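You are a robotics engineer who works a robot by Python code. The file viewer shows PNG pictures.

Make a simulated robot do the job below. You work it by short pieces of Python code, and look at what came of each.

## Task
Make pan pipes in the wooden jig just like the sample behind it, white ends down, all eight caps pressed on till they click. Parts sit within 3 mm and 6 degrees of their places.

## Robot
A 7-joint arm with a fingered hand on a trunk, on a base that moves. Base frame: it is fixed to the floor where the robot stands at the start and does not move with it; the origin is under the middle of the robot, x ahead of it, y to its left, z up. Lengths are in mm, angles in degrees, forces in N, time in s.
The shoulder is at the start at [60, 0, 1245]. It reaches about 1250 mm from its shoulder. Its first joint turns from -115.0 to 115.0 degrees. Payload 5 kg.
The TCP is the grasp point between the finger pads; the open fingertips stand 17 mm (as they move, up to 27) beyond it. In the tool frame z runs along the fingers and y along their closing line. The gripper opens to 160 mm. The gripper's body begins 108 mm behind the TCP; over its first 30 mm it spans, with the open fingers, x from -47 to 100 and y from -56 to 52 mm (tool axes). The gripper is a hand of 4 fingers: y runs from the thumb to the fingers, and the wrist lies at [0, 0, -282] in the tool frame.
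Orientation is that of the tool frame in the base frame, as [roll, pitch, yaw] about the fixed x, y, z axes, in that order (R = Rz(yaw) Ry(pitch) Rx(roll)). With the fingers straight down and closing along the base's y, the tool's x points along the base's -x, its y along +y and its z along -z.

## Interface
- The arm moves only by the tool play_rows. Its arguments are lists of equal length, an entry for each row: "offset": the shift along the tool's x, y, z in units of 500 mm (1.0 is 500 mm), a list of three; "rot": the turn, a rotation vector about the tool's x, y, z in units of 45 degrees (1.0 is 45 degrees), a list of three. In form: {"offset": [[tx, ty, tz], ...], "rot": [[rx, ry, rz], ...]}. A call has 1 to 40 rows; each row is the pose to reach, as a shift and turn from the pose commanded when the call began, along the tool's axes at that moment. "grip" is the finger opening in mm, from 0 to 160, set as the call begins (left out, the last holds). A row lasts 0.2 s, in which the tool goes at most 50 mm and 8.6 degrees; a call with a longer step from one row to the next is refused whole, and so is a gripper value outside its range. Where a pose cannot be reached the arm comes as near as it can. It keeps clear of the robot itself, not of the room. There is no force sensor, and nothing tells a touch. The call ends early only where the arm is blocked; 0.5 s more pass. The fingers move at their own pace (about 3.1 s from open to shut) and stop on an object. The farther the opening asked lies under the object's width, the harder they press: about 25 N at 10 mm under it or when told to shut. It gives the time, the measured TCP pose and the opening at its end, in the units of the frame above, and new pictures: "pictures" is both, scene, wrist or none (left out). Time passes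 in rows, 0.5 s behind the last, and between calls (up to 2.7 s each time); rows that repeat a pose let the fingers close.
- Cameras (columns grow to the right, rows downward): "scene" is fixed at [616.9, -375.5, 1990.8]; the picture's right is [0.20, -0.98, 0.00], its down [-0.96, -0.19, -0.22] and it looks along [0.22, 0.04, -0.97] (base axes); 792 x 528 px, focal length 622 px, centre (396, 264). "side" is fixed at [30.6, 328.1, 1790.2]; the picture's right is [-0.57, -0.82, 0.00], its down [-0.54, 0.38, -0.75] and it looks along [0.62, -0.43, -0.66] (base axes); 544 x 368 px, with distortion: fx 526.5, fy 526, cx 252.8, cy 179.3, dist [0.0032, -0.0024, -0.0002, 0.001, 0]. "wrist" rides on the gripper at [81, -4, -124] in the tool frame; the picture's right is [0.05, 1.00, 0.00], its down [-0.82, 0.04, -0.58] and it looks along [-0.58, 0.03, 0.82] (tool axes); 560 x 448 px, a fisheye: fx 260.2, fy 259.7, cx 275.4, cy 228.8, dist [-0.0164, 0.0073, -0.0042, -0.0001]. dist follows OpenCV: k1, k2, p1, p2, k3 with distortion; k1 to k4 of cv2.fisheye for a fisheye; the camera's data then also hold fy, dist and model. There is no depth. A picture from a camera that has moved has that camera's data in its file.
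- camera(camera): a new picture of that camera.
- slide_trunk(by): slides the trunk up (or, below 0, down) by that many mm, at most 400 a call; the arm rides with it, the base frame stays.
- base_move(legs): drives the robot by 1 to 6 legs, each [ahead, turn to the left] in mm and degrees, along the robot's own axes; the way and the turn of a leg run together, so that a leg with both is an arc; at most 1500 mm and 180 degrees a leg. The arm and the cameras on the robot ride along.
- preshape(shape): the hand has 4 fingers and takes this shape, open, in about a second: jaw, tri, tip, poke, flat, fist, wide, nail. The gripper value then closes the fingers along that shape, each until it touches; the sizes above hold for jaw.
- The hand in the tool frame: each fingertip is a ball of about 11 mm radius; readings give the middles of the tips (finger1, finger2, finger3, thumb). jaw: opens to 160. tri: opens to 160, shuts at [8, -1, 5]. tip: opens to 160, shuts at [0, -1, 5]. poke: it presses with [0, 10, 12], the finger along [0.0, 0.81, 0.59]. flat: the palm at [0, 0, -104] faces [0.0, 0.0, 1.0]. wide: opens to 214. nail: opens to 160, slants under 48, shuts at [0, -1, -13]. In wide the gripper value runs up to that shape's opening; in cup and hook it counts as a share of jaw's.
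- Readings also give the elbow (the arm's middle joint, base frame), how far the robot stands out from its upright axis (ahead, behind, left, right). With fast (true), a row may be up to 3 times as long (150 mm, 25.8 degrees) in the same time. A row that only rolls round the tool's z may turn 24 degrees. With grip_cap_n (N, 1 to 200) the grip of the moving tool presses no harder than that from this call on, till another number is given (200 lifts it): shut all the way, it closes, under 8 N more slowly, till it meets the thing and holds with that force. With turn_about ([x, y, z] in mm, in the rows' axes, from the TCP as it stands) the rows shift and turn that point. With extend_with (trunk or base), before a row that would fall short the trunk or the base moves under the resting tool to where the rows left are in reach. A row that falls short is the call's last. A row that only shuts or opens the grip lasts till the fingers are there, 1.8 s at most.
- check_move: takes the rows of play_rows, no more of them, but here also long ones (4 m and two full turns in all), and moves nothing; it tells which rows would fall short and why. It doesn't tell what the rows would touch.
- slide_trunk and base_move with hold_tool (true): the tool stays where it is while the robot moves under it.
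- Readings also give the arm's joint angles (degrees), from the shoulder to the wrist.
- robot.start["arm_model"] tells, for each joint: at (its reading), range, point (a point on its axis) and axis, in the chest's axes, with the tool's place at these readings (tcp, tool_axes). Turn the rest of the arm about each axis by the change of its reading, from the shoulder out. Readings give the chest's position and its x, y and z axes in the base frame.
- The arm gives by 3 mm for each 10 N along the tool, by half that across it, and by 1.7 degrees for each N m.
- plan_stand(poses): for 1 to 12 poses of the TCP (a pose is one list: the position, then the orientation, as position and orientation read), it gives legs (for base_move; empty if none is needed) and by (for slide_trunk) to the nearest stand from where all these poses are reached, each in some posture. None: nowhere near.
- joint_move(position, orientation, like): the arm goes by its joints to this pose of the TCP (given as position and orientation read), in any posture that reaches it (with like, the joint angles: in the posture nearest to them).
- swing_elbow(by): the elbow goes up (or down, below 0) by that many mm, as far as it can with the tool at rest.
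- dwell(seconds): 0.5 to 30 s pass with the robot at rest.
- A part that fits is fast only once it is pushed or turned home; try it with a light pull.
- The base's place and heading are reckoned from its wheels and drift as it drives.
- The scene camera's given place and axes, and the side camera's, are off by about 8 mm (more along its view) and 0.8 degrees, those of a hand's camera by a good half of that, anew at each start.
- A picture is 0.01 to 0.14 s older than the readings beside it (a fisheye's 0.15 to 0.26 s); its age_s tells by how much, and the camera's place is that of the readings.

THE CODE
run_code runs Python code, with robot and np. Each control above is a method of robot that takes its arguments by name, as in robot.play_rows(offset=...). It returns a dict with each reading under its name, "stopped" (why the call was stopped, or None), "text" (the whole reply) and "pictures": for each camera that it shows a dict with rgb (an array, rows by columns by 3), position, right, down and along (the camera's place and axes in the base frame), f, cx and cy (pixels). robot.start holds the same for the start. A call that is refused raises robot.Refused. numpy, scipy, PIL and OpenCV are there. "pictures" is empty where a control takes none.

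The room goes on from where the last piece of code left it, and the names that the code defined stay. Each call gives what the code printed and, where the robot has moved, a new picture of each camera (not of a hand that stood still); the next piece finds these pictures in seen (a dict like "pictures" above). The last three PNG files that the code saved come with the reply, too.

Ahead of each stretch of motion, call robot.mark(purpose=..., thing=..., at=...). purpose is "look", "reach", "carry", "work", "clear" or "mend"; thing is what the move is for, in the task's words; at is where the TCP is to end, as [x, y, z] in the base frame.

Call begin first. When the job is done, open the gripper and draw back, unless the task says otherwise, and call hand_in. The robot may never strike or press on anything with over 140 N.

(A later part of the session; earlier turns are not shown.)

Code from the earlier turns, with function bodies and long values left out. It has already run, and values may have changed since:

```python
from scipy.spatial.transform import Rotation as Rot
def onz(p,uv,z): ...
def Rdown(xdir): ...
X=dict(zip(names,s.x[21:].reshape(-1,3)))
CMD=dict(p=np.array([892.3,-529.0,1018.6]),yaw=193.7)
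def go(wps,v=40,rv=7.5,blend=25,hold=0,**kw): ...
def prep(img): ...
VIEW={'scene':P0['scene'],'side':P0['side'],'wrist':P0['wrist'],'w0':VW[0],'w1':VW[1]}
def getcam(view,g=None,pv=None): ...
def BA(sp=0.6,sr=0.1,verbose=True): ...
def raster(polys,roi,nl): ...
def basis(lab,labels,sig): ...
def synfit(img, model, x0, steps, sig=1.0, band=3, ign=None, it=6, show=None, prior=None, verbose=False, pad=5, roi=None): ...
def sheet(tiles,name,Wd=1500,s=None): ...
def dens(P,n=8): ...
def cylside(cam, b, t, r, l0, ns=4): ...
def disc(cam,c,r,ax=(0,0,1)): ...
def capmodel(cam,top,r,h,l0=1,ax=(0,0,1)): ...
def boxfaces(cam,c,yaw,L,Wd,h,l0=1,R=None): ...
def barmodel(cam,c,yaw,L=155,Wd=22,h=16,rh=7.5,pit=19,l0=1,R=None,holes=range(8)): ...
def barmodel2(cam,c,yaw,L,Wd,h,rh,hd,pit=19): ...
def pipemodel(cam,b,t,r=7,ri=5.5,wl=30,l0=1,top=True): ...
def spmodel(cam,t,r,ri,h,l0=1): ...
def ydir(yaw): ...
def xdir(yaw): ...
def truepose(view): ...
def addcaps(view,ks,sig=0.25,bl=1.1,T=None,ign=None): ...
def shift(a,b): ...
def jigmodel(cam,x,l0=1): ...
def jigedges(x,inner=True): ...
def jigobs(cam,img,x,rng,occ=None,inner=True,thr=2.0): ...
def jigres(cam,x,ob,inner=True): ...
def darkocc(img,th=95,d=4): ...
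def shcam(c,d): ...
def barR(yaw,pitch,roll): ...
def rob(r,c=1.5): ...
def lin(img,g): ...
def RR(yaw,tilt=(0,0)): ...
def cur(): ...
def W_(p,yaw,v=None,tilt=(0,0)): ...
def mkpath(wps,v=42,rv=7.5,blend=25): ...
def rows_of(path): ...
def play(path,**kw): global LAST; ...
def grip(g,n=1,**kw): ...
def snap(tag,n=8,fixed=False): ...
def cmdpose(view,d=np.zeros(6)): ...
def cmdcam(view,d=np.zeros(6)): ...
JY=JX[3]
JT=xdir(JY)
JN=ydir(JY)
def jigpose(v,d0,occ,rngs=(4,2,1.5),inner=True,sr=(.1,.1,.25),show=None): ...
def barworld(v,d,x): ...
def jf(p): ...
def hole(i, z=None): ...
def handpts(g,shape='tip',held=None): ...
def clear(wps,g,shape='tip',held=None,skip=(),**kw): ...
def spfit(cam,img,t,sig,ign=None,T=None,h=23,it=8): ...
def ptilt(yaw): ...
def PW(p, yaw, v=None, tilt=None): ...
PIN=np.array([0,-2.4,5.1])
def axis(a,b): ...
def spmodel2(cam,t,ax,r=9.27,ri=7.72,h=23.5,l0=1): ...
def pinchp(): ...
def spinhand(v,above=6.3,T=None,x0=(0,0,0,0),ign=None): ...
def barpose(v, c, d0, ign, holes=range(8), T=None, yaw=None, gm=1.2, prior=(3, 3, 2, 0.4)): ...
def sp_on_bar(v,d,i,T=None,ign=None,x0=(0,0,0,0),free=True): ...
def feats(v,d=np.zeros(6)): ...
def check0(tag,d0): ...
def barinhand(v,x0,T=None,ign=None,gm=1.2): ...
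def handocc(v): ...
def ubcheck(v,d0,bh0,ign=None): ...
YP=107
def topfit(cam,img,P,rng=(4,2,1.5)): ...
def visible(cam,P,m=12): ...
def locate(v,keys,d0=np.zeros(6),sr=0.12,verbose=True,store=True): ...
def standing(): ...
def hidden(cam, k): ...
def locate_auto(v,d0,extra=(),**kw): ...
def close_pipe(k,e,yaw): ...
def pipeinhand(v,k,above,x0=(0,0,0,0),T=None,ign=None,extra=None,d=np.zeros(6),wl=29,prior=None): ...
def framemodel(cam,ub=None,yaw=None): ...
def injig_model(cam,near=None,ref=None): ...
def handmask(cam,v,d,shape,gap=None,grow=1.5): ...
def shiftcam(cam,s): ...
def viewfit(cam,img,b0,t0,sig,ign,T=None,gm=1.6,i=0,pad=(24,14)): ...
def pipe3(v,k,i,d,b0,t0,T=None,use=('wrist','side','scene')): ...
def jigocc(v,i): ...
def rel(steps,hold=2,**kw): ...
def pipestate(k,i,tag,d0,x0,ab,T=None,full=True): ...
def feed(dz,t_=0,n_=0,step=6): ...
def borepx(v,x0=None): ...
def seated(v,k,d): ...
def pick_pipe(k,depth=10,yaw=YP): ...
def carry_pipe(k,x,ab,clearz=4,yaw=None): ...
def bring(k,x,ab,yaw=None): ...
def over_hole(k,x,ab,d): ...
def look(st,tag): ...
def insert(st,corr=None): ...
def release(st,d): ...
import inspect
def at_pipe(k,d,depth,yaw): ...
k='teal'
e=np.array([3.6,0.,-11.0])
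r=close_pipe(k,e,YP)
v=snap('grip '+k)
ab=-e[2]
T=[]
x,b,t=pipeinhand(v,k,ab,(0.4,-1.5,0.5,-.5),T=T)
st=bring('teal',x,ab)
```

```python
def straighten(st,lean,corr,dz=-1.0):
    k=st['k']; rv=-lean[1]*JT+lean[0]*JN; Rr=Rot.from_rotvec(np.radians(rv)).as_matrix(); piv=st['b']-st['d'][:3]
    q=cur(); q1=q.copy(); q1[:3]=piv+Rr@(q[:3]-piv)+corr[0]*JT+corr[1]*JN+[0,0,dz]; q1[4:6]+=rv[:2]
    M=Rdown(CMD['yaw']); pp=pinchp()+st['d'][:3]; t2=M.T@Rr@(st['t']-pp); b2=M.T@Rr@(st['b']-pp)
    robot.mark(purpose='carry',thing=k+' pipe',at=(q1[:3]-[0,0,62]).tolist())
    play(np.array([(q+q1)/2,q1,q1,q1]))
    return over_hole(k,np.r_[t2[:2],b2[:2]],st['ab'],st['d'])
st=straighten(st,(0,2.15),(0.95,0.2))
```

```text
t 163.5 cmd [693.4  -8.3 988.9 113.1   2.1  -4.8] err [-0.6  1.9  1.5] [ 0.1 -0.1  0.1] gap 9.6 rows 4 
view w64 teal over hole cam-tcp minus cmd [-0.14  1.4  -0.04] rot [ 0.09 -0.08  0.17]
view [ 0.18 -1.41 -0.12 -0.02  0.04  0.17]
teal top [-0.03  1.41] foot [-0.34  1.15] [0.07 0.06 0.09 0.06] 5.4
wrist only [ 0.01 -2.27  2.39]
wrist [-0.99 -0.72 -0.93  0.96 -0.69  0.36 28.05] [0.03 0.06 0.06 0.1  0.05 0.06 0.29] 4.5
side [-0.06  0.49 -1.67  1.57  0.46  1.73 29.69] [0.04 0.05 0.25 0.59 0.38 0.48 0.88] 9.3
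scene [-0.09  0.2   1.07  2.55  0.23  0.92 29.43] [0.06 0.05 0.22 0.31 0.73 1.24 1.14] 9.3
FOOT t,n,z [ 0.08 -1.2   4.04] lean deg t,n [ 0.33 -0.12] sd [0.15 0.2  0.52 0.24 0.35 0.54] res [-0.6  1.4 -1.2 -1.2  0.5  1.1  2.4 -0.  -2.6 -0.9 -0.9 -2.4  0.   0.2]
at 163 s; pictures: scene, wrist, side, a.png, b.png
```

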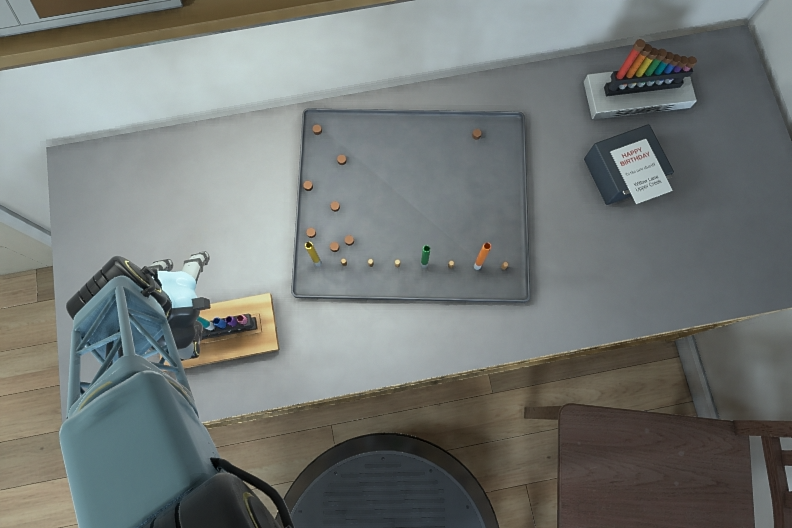

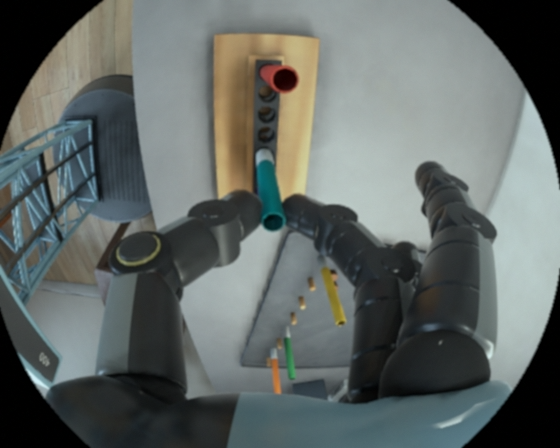

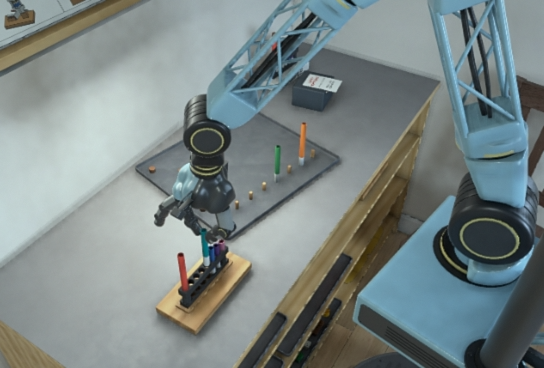

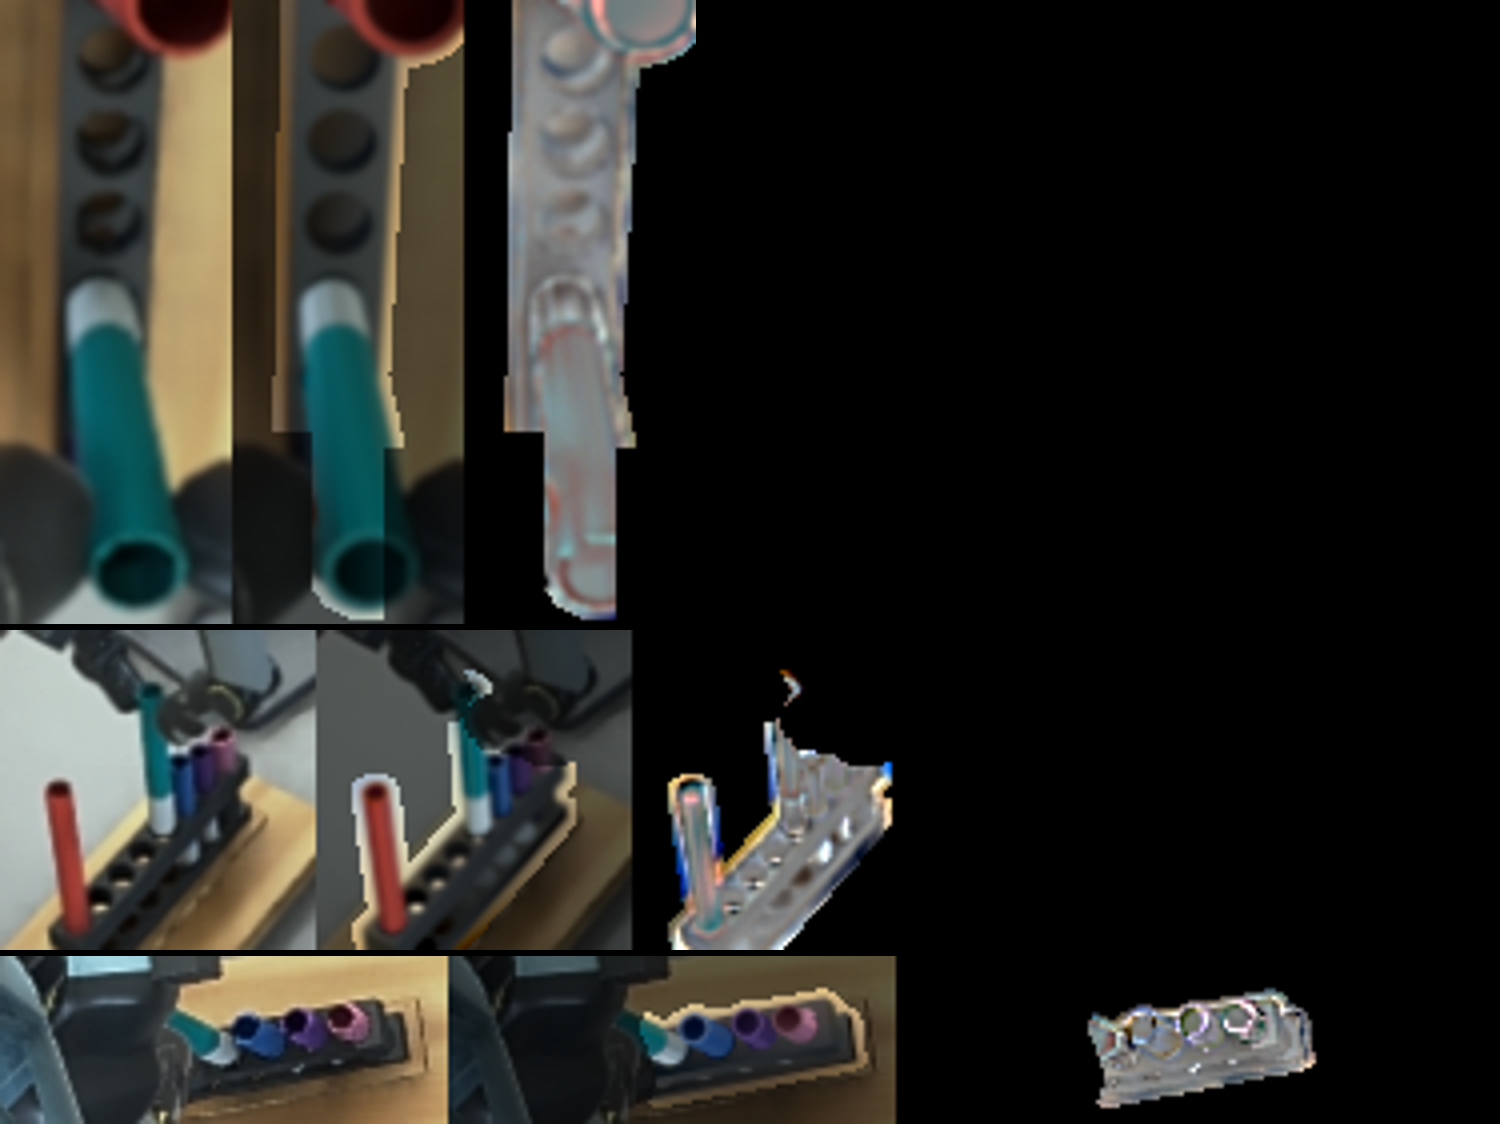

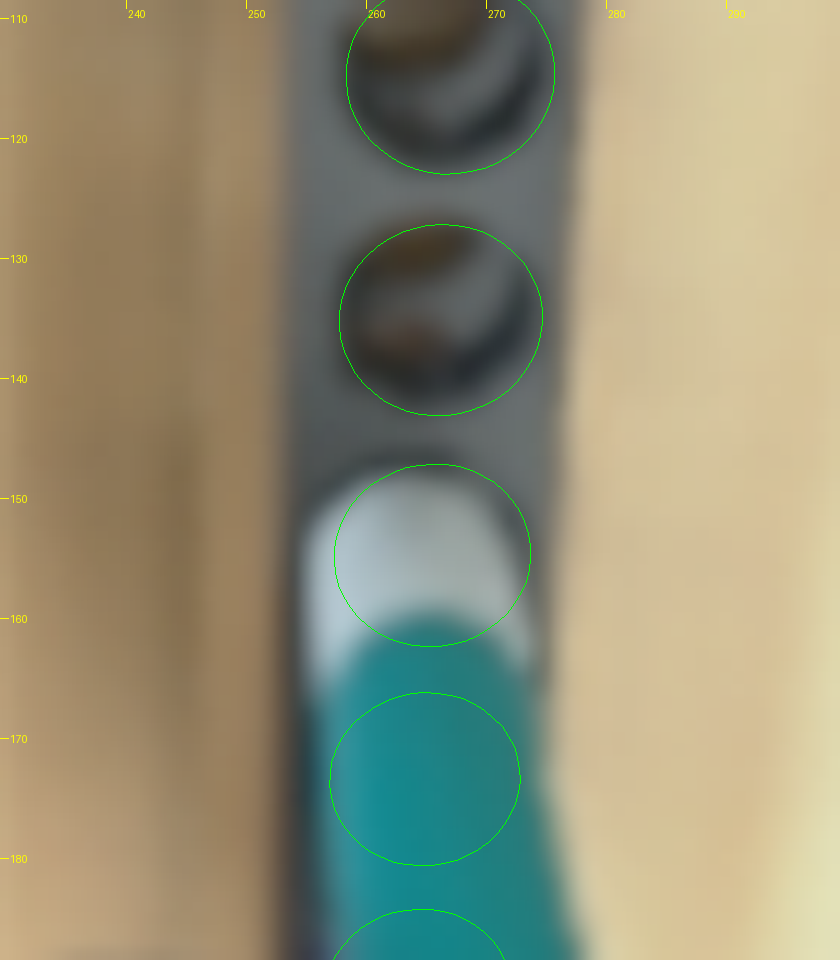

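```python
ok=insert(st,corr=(-0.05,1.45))
```

```text
t 165.1 cmd [694.7  -7.7 980.3 113.1   2.1  -4.8] err [ 0.6  2.4 -0. ] [ 0.1 -0.   0.2] gap 9.6 rows 6 
view w65 teal started cam-tcp minus cmd [0.76 2.12 0.48] rot [0.08 0.08 0.26]
view [ 1.83 -0.6   0.27 -0.02  0.04  0.2 ] bore shift px [ 0.21 -0.05] r 5.41 depth 5.8
t 167.4 cmd [694.7  -7.7 926.4 113.1   2.1  -4.8] err [-0.2  2.8  1. ] [ 0.1 -0.   0.2] gap 9.6 rows 9 
view w66 teal home cam-tcp minus cmd [ 1.31  2.09 -0.2 ] rot [0.01 0.08 0.3 ]
view [ 1.69 -0.84  0.74  0.02  0.08  0.23] bore shift px [-0.68 -0.56] r 5.31 depth 59.2
t 169.2 cmd [694.7  -7.7 926.4 113.1   2.1  -4.8] err [-0.2  2.7  1. ] [ 0.1 -0.   0.2] gap 31.8 rows 2 
view w67 teal released cam-tcp minus cmd [ 1.28  2.06 -0.2 ] rot [0.04 0.05 0.3 ]
teal top if home: t,n [-1.68  1.6 ] r 5.43
 with side [1.81 0.85 4.17] [array([-0.5, -0.9]), array([ 0. , -0.2])]
OK
at 169 s; pictures: scene, wrist, side, a.png, b.png
```

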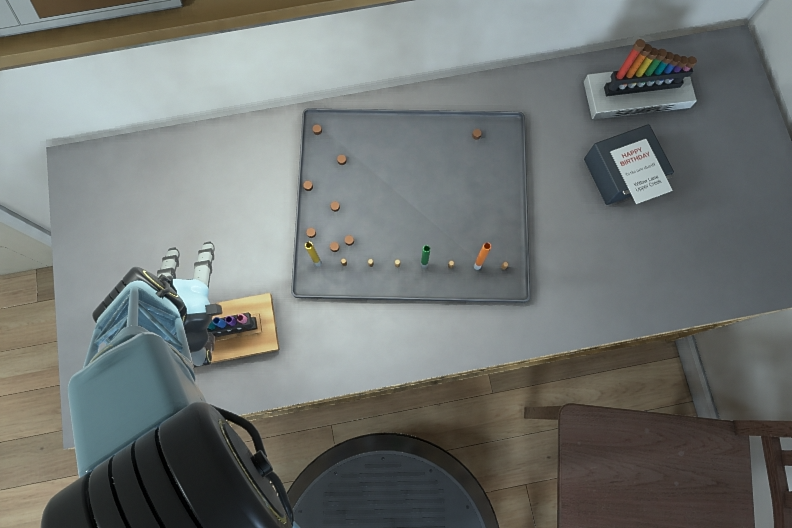

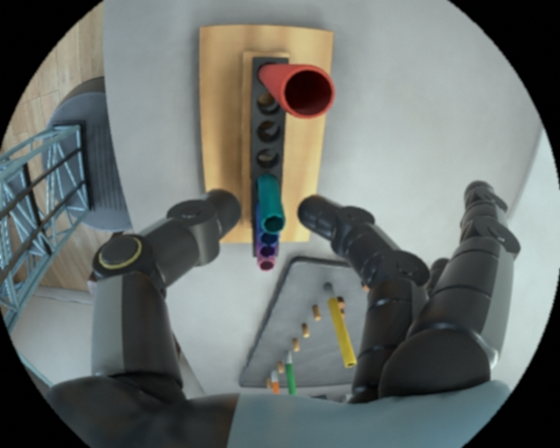

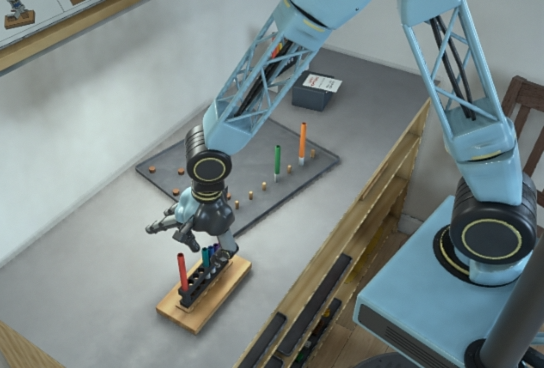

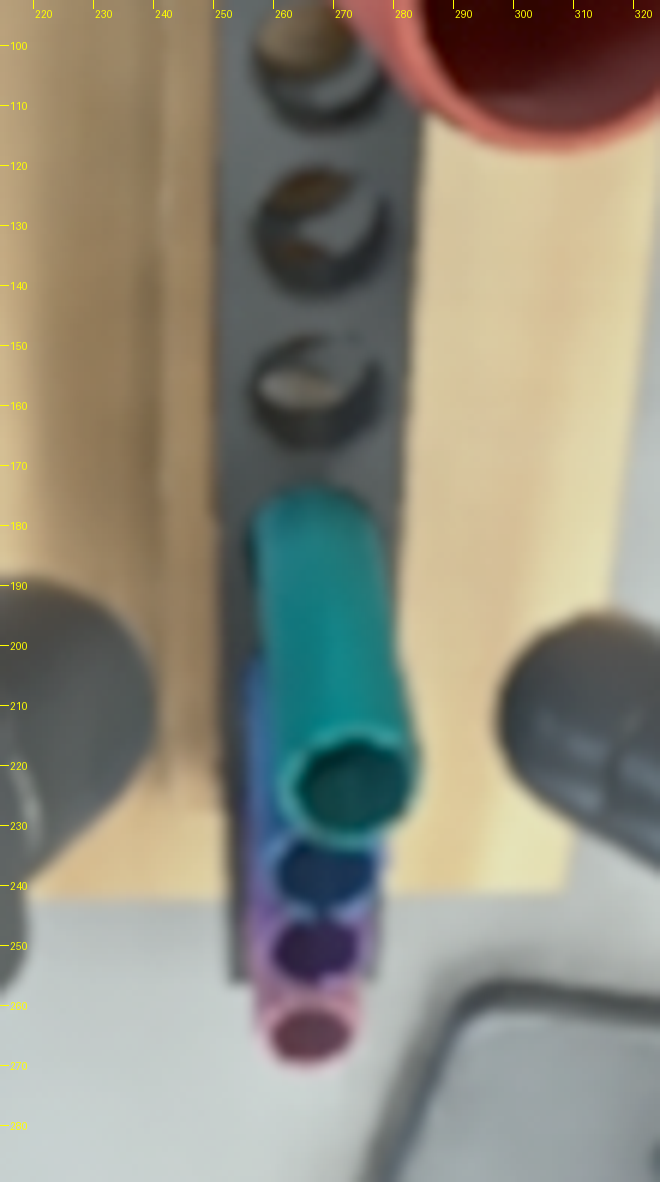

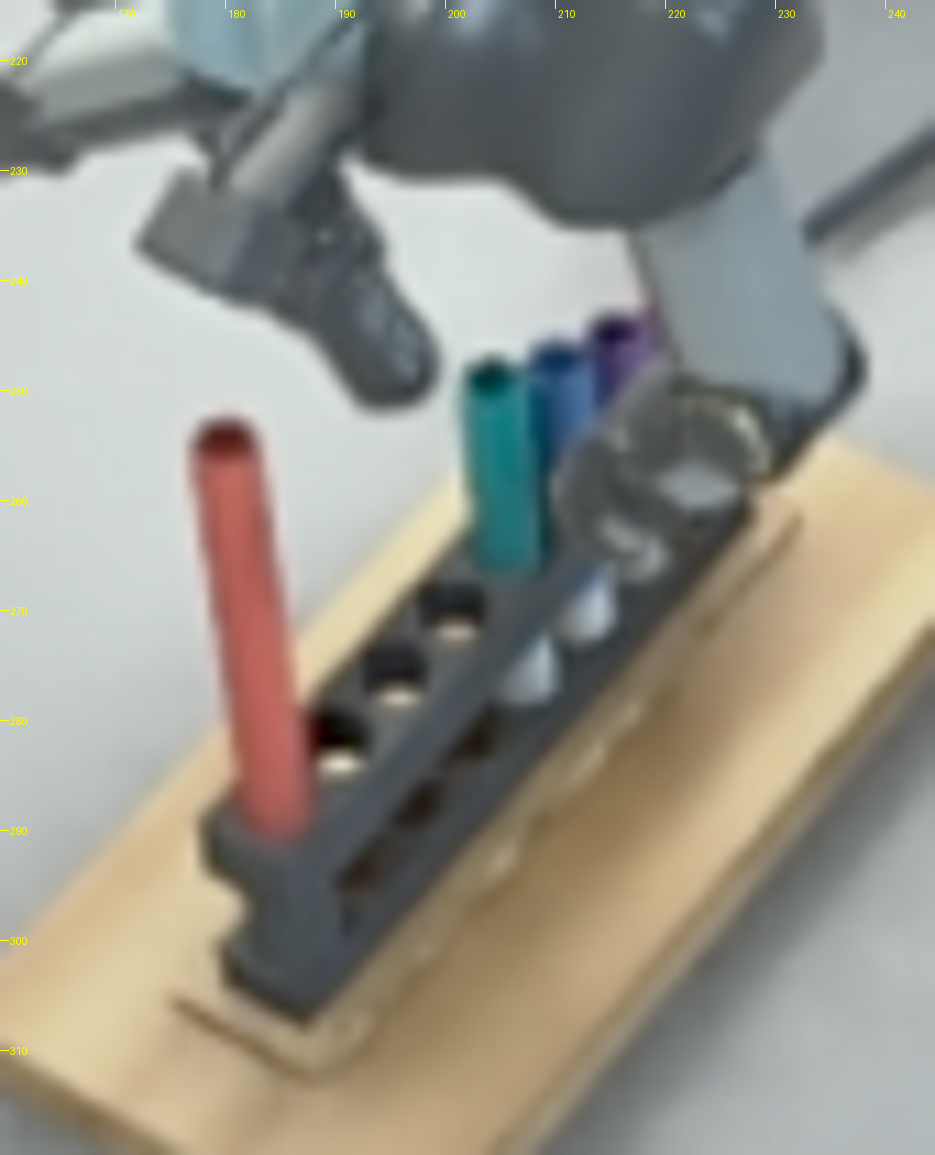

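```python
src=inspect.getsource(pick_pipe).replace('max()<3.5','max()<4.8'); exec(src)
x,ab=pick_pipe('green',10)
st=bring('green',x,ab)
```

```text
clearance {'Jteal': 6, 'Jblue': 13, 'Jpurple': 28, 'Jred': 44}
clearance {'Jpurple': 25, 'Jpink': 30, 'yellow': 33, 'Jred': 44}
clearance {'Jteal': 6, 'green': 12, 'Jblue': 13, 'Jpurple': 25}
t 172.4 cmd [ 905.4 -355.   952.1  107.     0.9   -3. ] err [-1.1  1.1  1.4] [-0.   0.4  0. ] gap 31.9 rows 15 
view w68 over green cam-tcp minus cmd [ 0.92  1.96 -0.07] rot [0.03 0.31 0.06]
seen [-0.5  3.3  0. ] 5.17 0.31
t 173.7 cmd [ 905.1 -352.2  924.1  107.     0.9   -3. ] err [-1.7  1.8  1.8] [0.  0.2 0. ] gap 31.9 rows 6 
view w69 at green cam-tcp minus cmd [-1.12  1.91  1.51] rot [0.1  0.16 0.05]
w69 offset [ 2.06 -1.52 -0.78  0.01  0.01  0.16] {'orange': [0.1, -0.1], 'green': [-0.1, 0.0]}
pipe top from pinch [-2.6  -0.25 -9.58]
green top [-2.7  -0.13] foot [-3.94  0.36] [0.05 0.06 0.09 0.09] 3.1
t 174.3 cmd [ 905.9 -355.3  924.1  107.     0.9   -3. ] err [-0.7  1.3  0.8] [0.  0.2 0. ] gap 31.9 rows 1 
t 176.4 cmd [ 905.9 -355.3  924.1  107.     0.9   -3. ] err [-0.7  1.6  0.8] [0.  0.2 0. ] gap 10.8 rows 3 
[[30.0, 103.0, 0.7], [-0.3, 15.6, 5.7], [-30.4, 105.1, 0.2], [-0.5, -17.8, 3.8]]
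view w70 grip green cam-tcp minus cmd [0.02 1.28 0.05] rot [ 0.06  0.18 -0.02]
green top [0.43 0.07] foot [-0.47 -0.03] [0.07 0.07 0.1  0.1 ] 3.8
clearance {'Jblue': 23, 'Jpink': 30, 'Jpurple': 31, 'Jred': 38}
clearance {'Jteal': 5, 'u3': 5, 'u2': 6, 'u4': 8}
t 180.8 cmd [ 688.9   10.  1006.6  113.1    1.2   -2.9] err [-0.8  3.9  1.5] [-0.  0.  0.] gap 10.9 rows 21 
view w71 green over hole cam-tcp minus cmd [0.58 4.28 0.31] rot [-0.02 -0.04  0.07]
view [ 1.22 -0.49  0.54 -0.01  0.04  0.04]
green top [0.64 0.12] foot [ 0.14 -1.06] [0.05 0.04 0.09 0.06] 4.2
wrist only [ 0.49 -0.34  4.05]
wrist [ 0.41 -0.04  0.24 -0.07  0.16 -0.17 29.08] [0.04 0.06 0.09 0.14 0.08 0.06 0.44] 5.0
side [-0.28  0.37 -0.5   0.46 -0.01 -0.37 29.56] [0.04 0.05 0.24 0.41 0.25 0.47 0.79] 8.5
scene [-0.62 -0.23 -0.52  1.36 -0.04  1.36 28.23] [0.06 0.04 0.24 0.33 0.46 0.89 1.09] 9.8
FOOT t,n,z [ 1.09 -0.56  4.99] lean deg t,n [0.24 0.55] sd [0.15 0.21 0.48 0.2  0.29 0.48] res [-0.4  0.8 -0.5 -0.8  0.   0.4  0.9 -0.5 -0.7  0.7 -0.1 -1.3 -1.  -0.7]
at 181 s; pictures: scene, wrist, side, c.png, a.png, b.png
```

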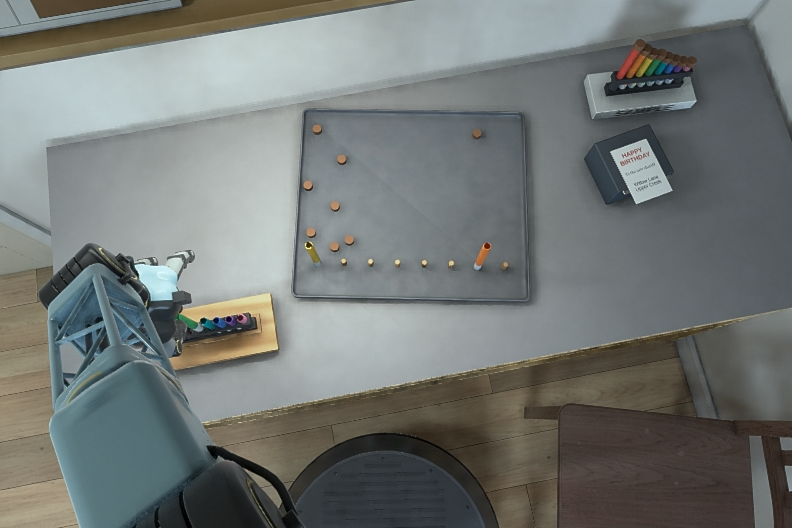

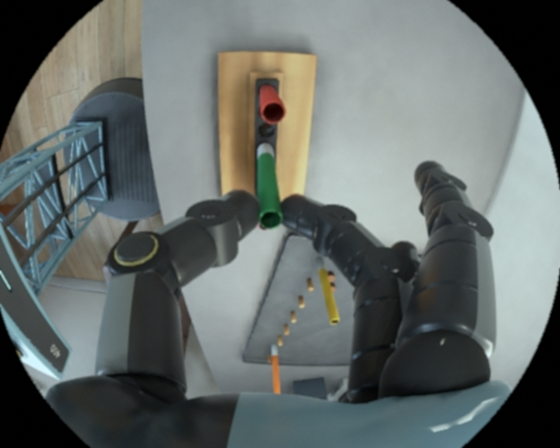

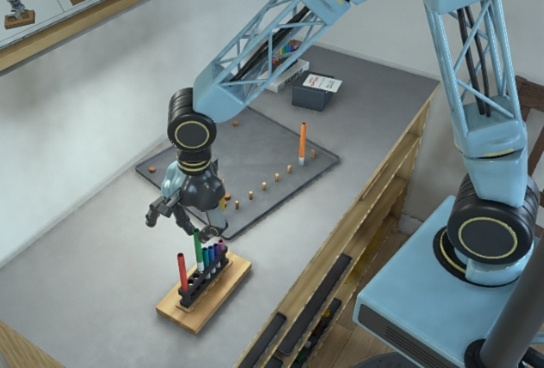

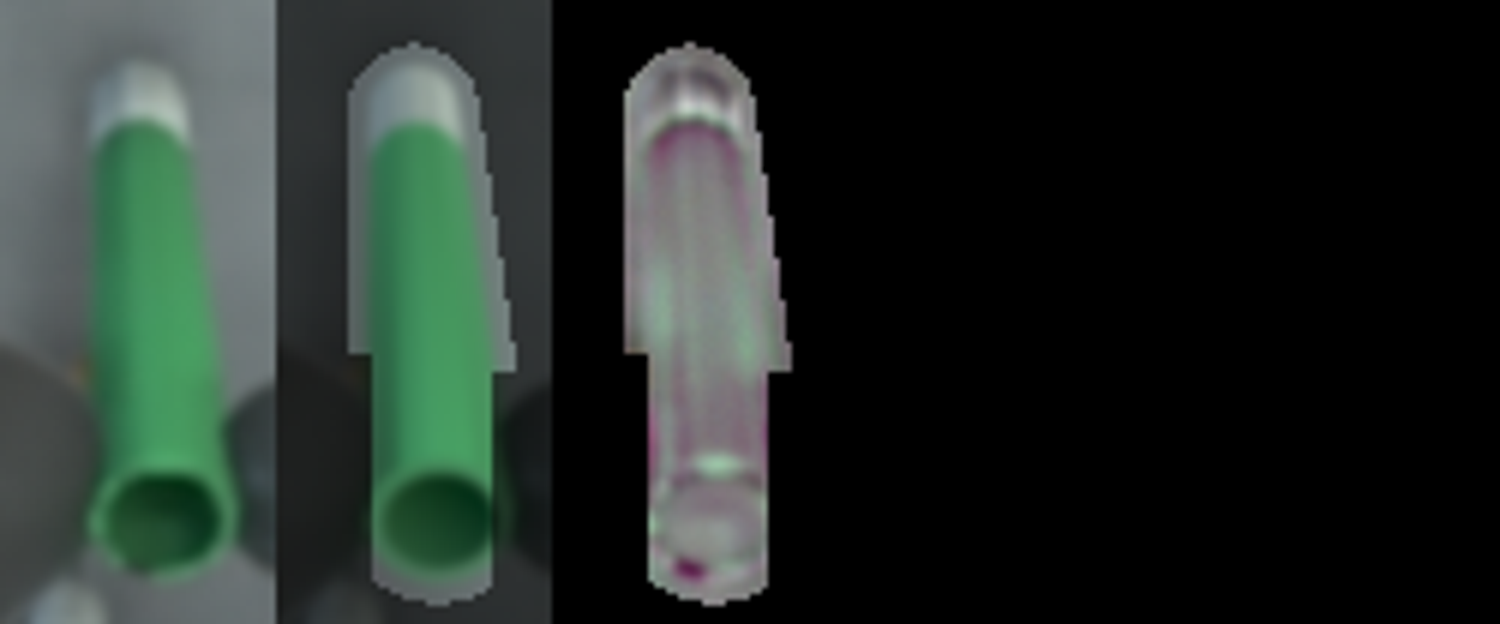

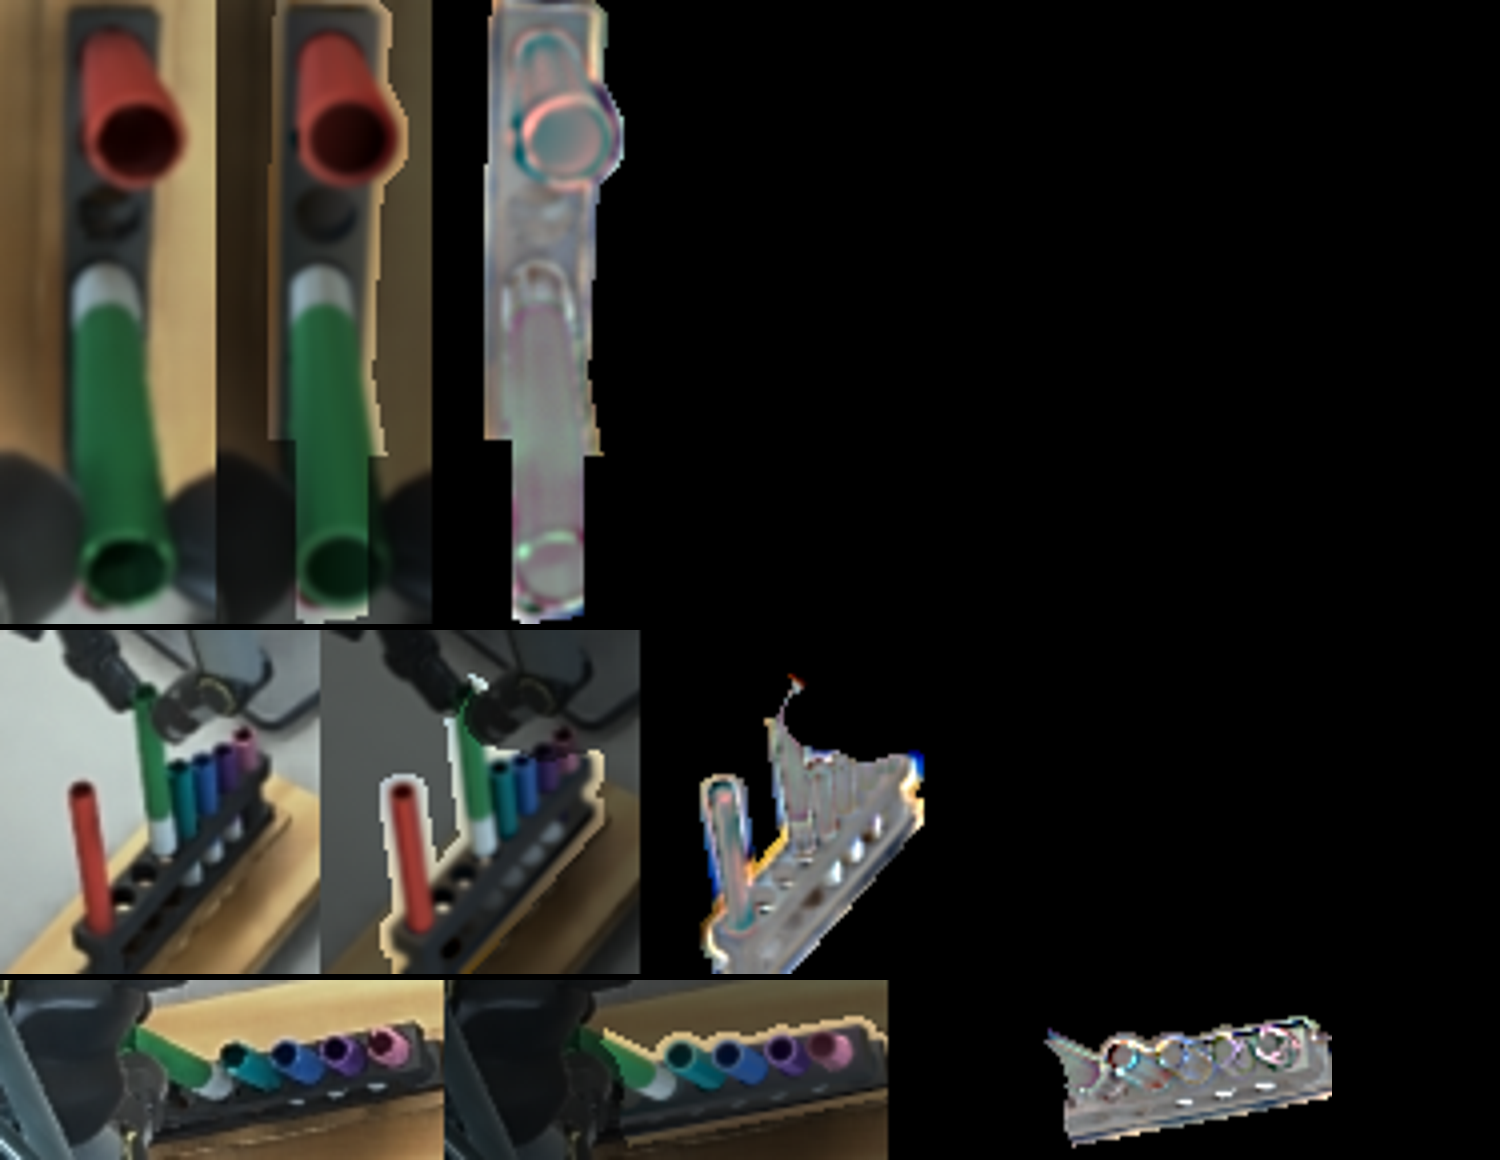

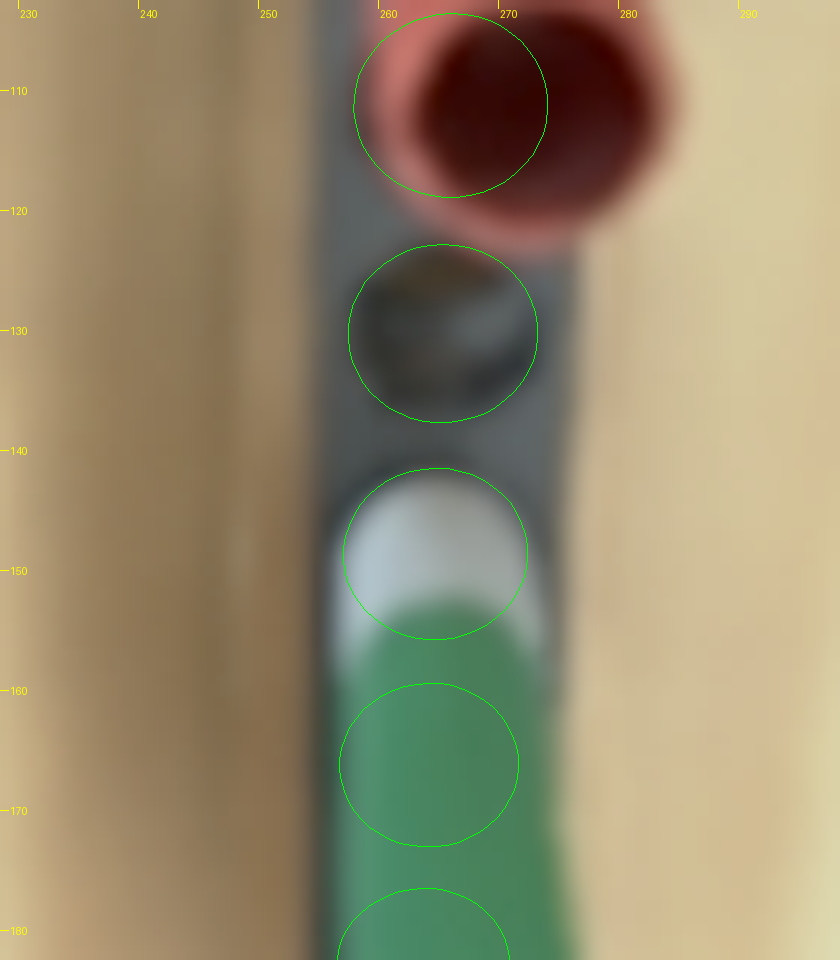

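```python
ok=insert(st,corr=(-0.9,0.35))
```

```text
t 182.1 cmd [689.6   9.3 997.2 113.1   1.2  -2.9] err [0.  2.4 0.7] [-0.  0.  0.] gap 10.9 rows 6 
view w72 green started cam-tcp minus cmd [-0.09  3.15 -0.51] rot [ 0.07 -0.06  0.04]
view [ 1.23 -0.93 -0.02 -0.01  0.03  0.04] bore shift px [-0.08 -0.04] r 5.3 depth 6.0
t 184.0 cmd [689.6   9.3 943.5 113.1   1.2  -2.9] err [-0.3  4.2  1.6] [-0.  0.  0.] gap 10.9 rows 9 
view w73 green home cam-tcp minus cmd [-0.32  2.67 -0.56] rot [0.07 0.01 0.06]
view [ 0.82 -0.46  0.17  0.01  0.05  0.04] bore shift px [-0.09 -0.35] r 5.16 depth 59.5
t 185.8 cmd [689.6   9.3 943.5 113.1   1.2  -2.9] err [-0.3  4.4  1.6] [-0.  0.  0.] gap 31.9 rows 2 
view w74 green released cam-tcp minus cmd [-0.26  2.8  -0.56] rot [ 0.08 -0.    0.09]
green top if home: t,n [-0.15  1.05] r 5.26
 with side [2.07 0.7  2.15] [array([-0.4, -1.2]), array([ 0.1, -0.3])]
OK
at 186 s; pictures: scene, wrist, side, a.png, b.png
```

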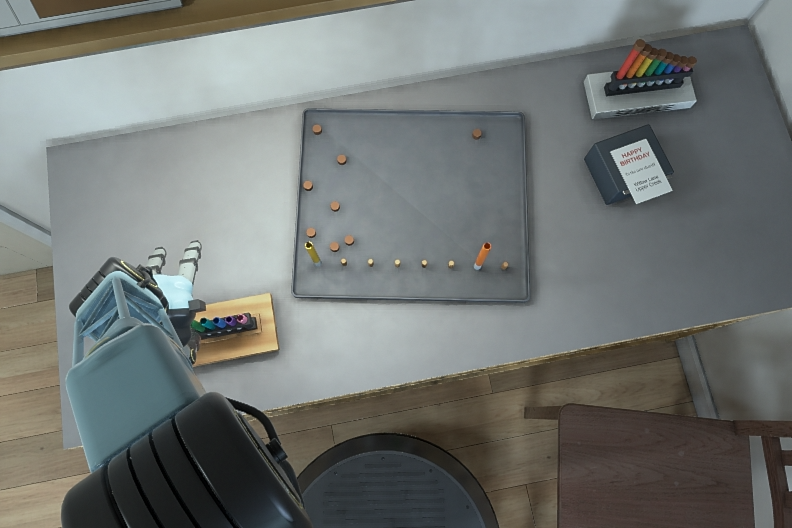

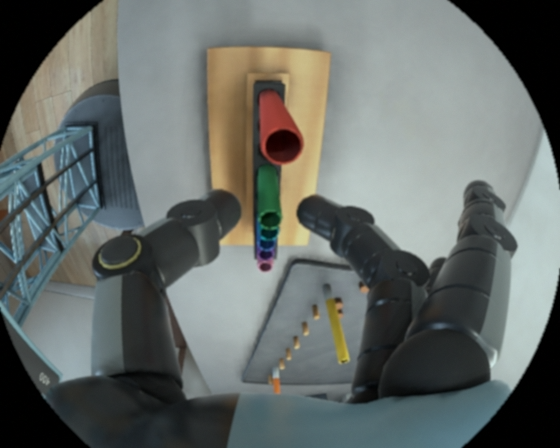

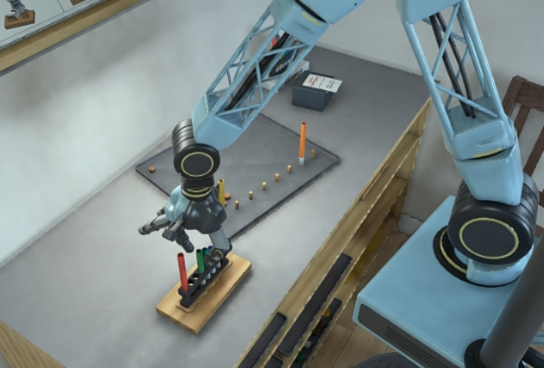

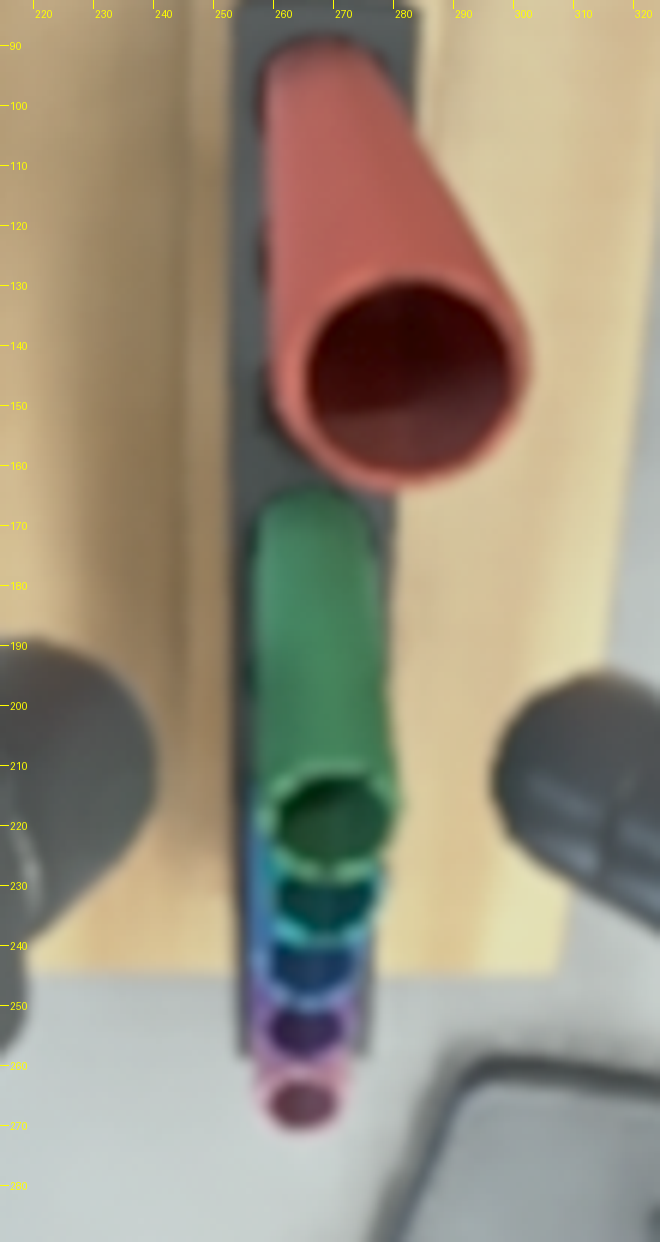

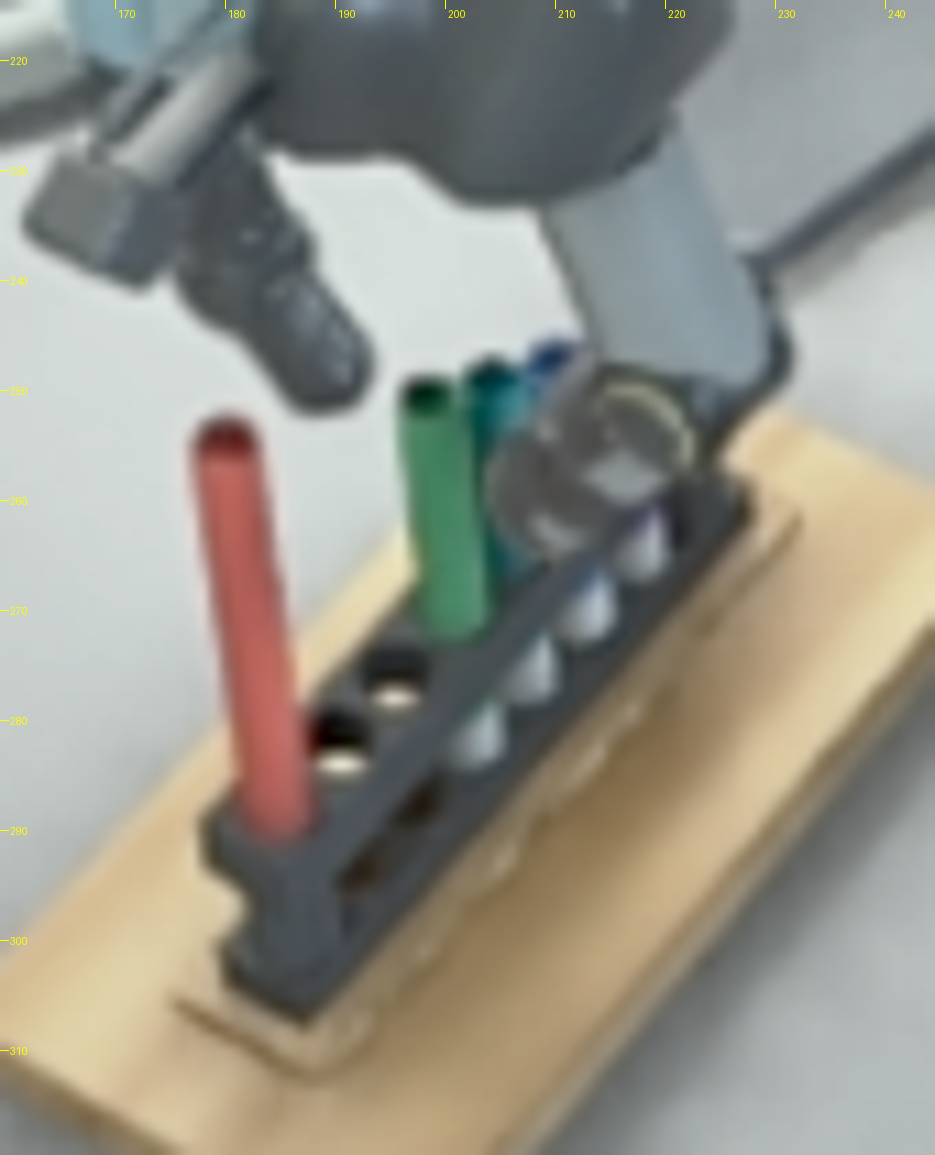

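```python
src=src.replace("d0=DT.copy(); d0[:2]-=e[:2]","d0=DT.copy()"); exec(src)
x,ab=pick_pipe('yellow',10)
st=bring('yellow',x,ab,yaw=JY+18)
```

```text
clearance {'Jgreen': 4, 'Jteal': 11, 'Jblue': 28, 'Jred': 42}
clearance {'Jblue': 28, 'Jpurple': 41, 'Jred': 42, 'Jpink': 48}
clearance {'Jgreen': 3, 'Jteal': 11, 'yellow': 12, 'Jblue': 28}
t 188.3 cmd [ 865.7 -151.   959.1  107.     0.9   -3. ] err [0.1 1.7 1.5] [0.2 0.2 0.3] gap 31.8 rows 11 
view w75 over yellow cam-tcp minus cmd [-0.55  2.3   1.09] rot [0.18 0.1  0.27]
seen [-0.1  0.4  0. ] 5.06 0.23
t 189.6 cmd [ 865.8 -151.4  931.1  107.     0.9   -3. ] err [-0.4  2.2  0.5] [0.2 0.2 0.2] gap 31.8 rows 6 
view w76 at yellow cam-tcp minus cmd [ 0.2   3.39 -0.36] rot [0.12 0.15 0.35]
w76 offset [ 1.67 -0.47 -2.17  0.01  0.2   0.37] {'c3': [-0.3, -0.2], 'c5': [-0.6, -0.5], 'yellow': [0.5, 0.3]}
pipe top from pinch [ -0.25  -0.02 -10.97]
yellow top [-0.35 -0.03] foot [-1.55  0.64] [0.04 0.05 0.24 0.14] 5.6
t 190.1 cmd [ 866.1 -152.3  931.1  107.     0.9   -3. ] err [0.6 2.3 1.3] [0.2 0.2 0.3] gap 31.8 rows 1 
t 192.4 cmd [ 866.1 -152.3  931.1  107.     0.9   -3. ] err [0.6 2.2 1.3] [0.2 0.2 0.3] gap 9.7 rows 3 
[[30.0, 100.2, 1.8], [0.5, 14.1, 6.1], [-29.7, 100.6, 2.3], [0.2, -17.6, 3.3]]
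view w77 grip yellow cam-tcp minus cmd [-0.75  2.9   0.37] rot [0.13 0.08 0.27]
yellow top [ 1.08 -0.39] foot [-0.63 -0.6 ] [0.04 0.05 0.26 0.15] 6.5
clearance {'Jred': 21, 'Jteal': 23, 'Jblue': 37, 'Jpurple': 38}
clearance {'Jgreen': 6, 'u2': 6, 'u1': 7, 'u3': 8}
t 195.9 cmd [ 681.3   28.7 1012.2  131.1    2.    -2.3] err [-0.2  2.3 -0.9] [ 0.   0.3 -0.1] gap 9.6 rows 17 
view w78 yellow over hole cam-tcp minus cmd [-0.78  1.79  0.02] rot [-0.07  0.21 -0.09]
view [-0.07 -0.45  0.1  -0.02  0.03  0.09]
yellow top [ 1.07 -0.31] foot [-0.12 -2.12] [0.06 0.05 0.13 0.08] 7.1
wrist only [ 0.65 -2.01  3.62]
wrist [-0.08 -0.03 -0.11  0.1  -0.05 -0.06 29.05] [0.04 0.05 0.07 0.1  0.05 0.05 0.47] 4.8
side [-0.22  0.3   0.2  -0.12 -0.08 -1.9  29.36] [0.03 0.05 0.28 0.55 0.25 0.56 1.06] 8.3
scene [-0.55 -0.12 -0.16 -0.27  0.03 -1.32 29.73] [0.05 0.04 0.26 0.3  0.71 1.06 1.24] 8.9
FOOT t,n,z [ 0.55 -1.9   3.12] lean deg t,n [0.74 0.59] sd [0.19 0.18 0.55 0.32 0.29 0.56] res [-0.3 -0.4  0.4 -0.5  0.1 -0.6 -0.6 -0.1  0.3  2.1  1.   0.1  0.2  0.9]
at 196 s; pictures: scene, wrist, side, c.png, a.png, b.png
```

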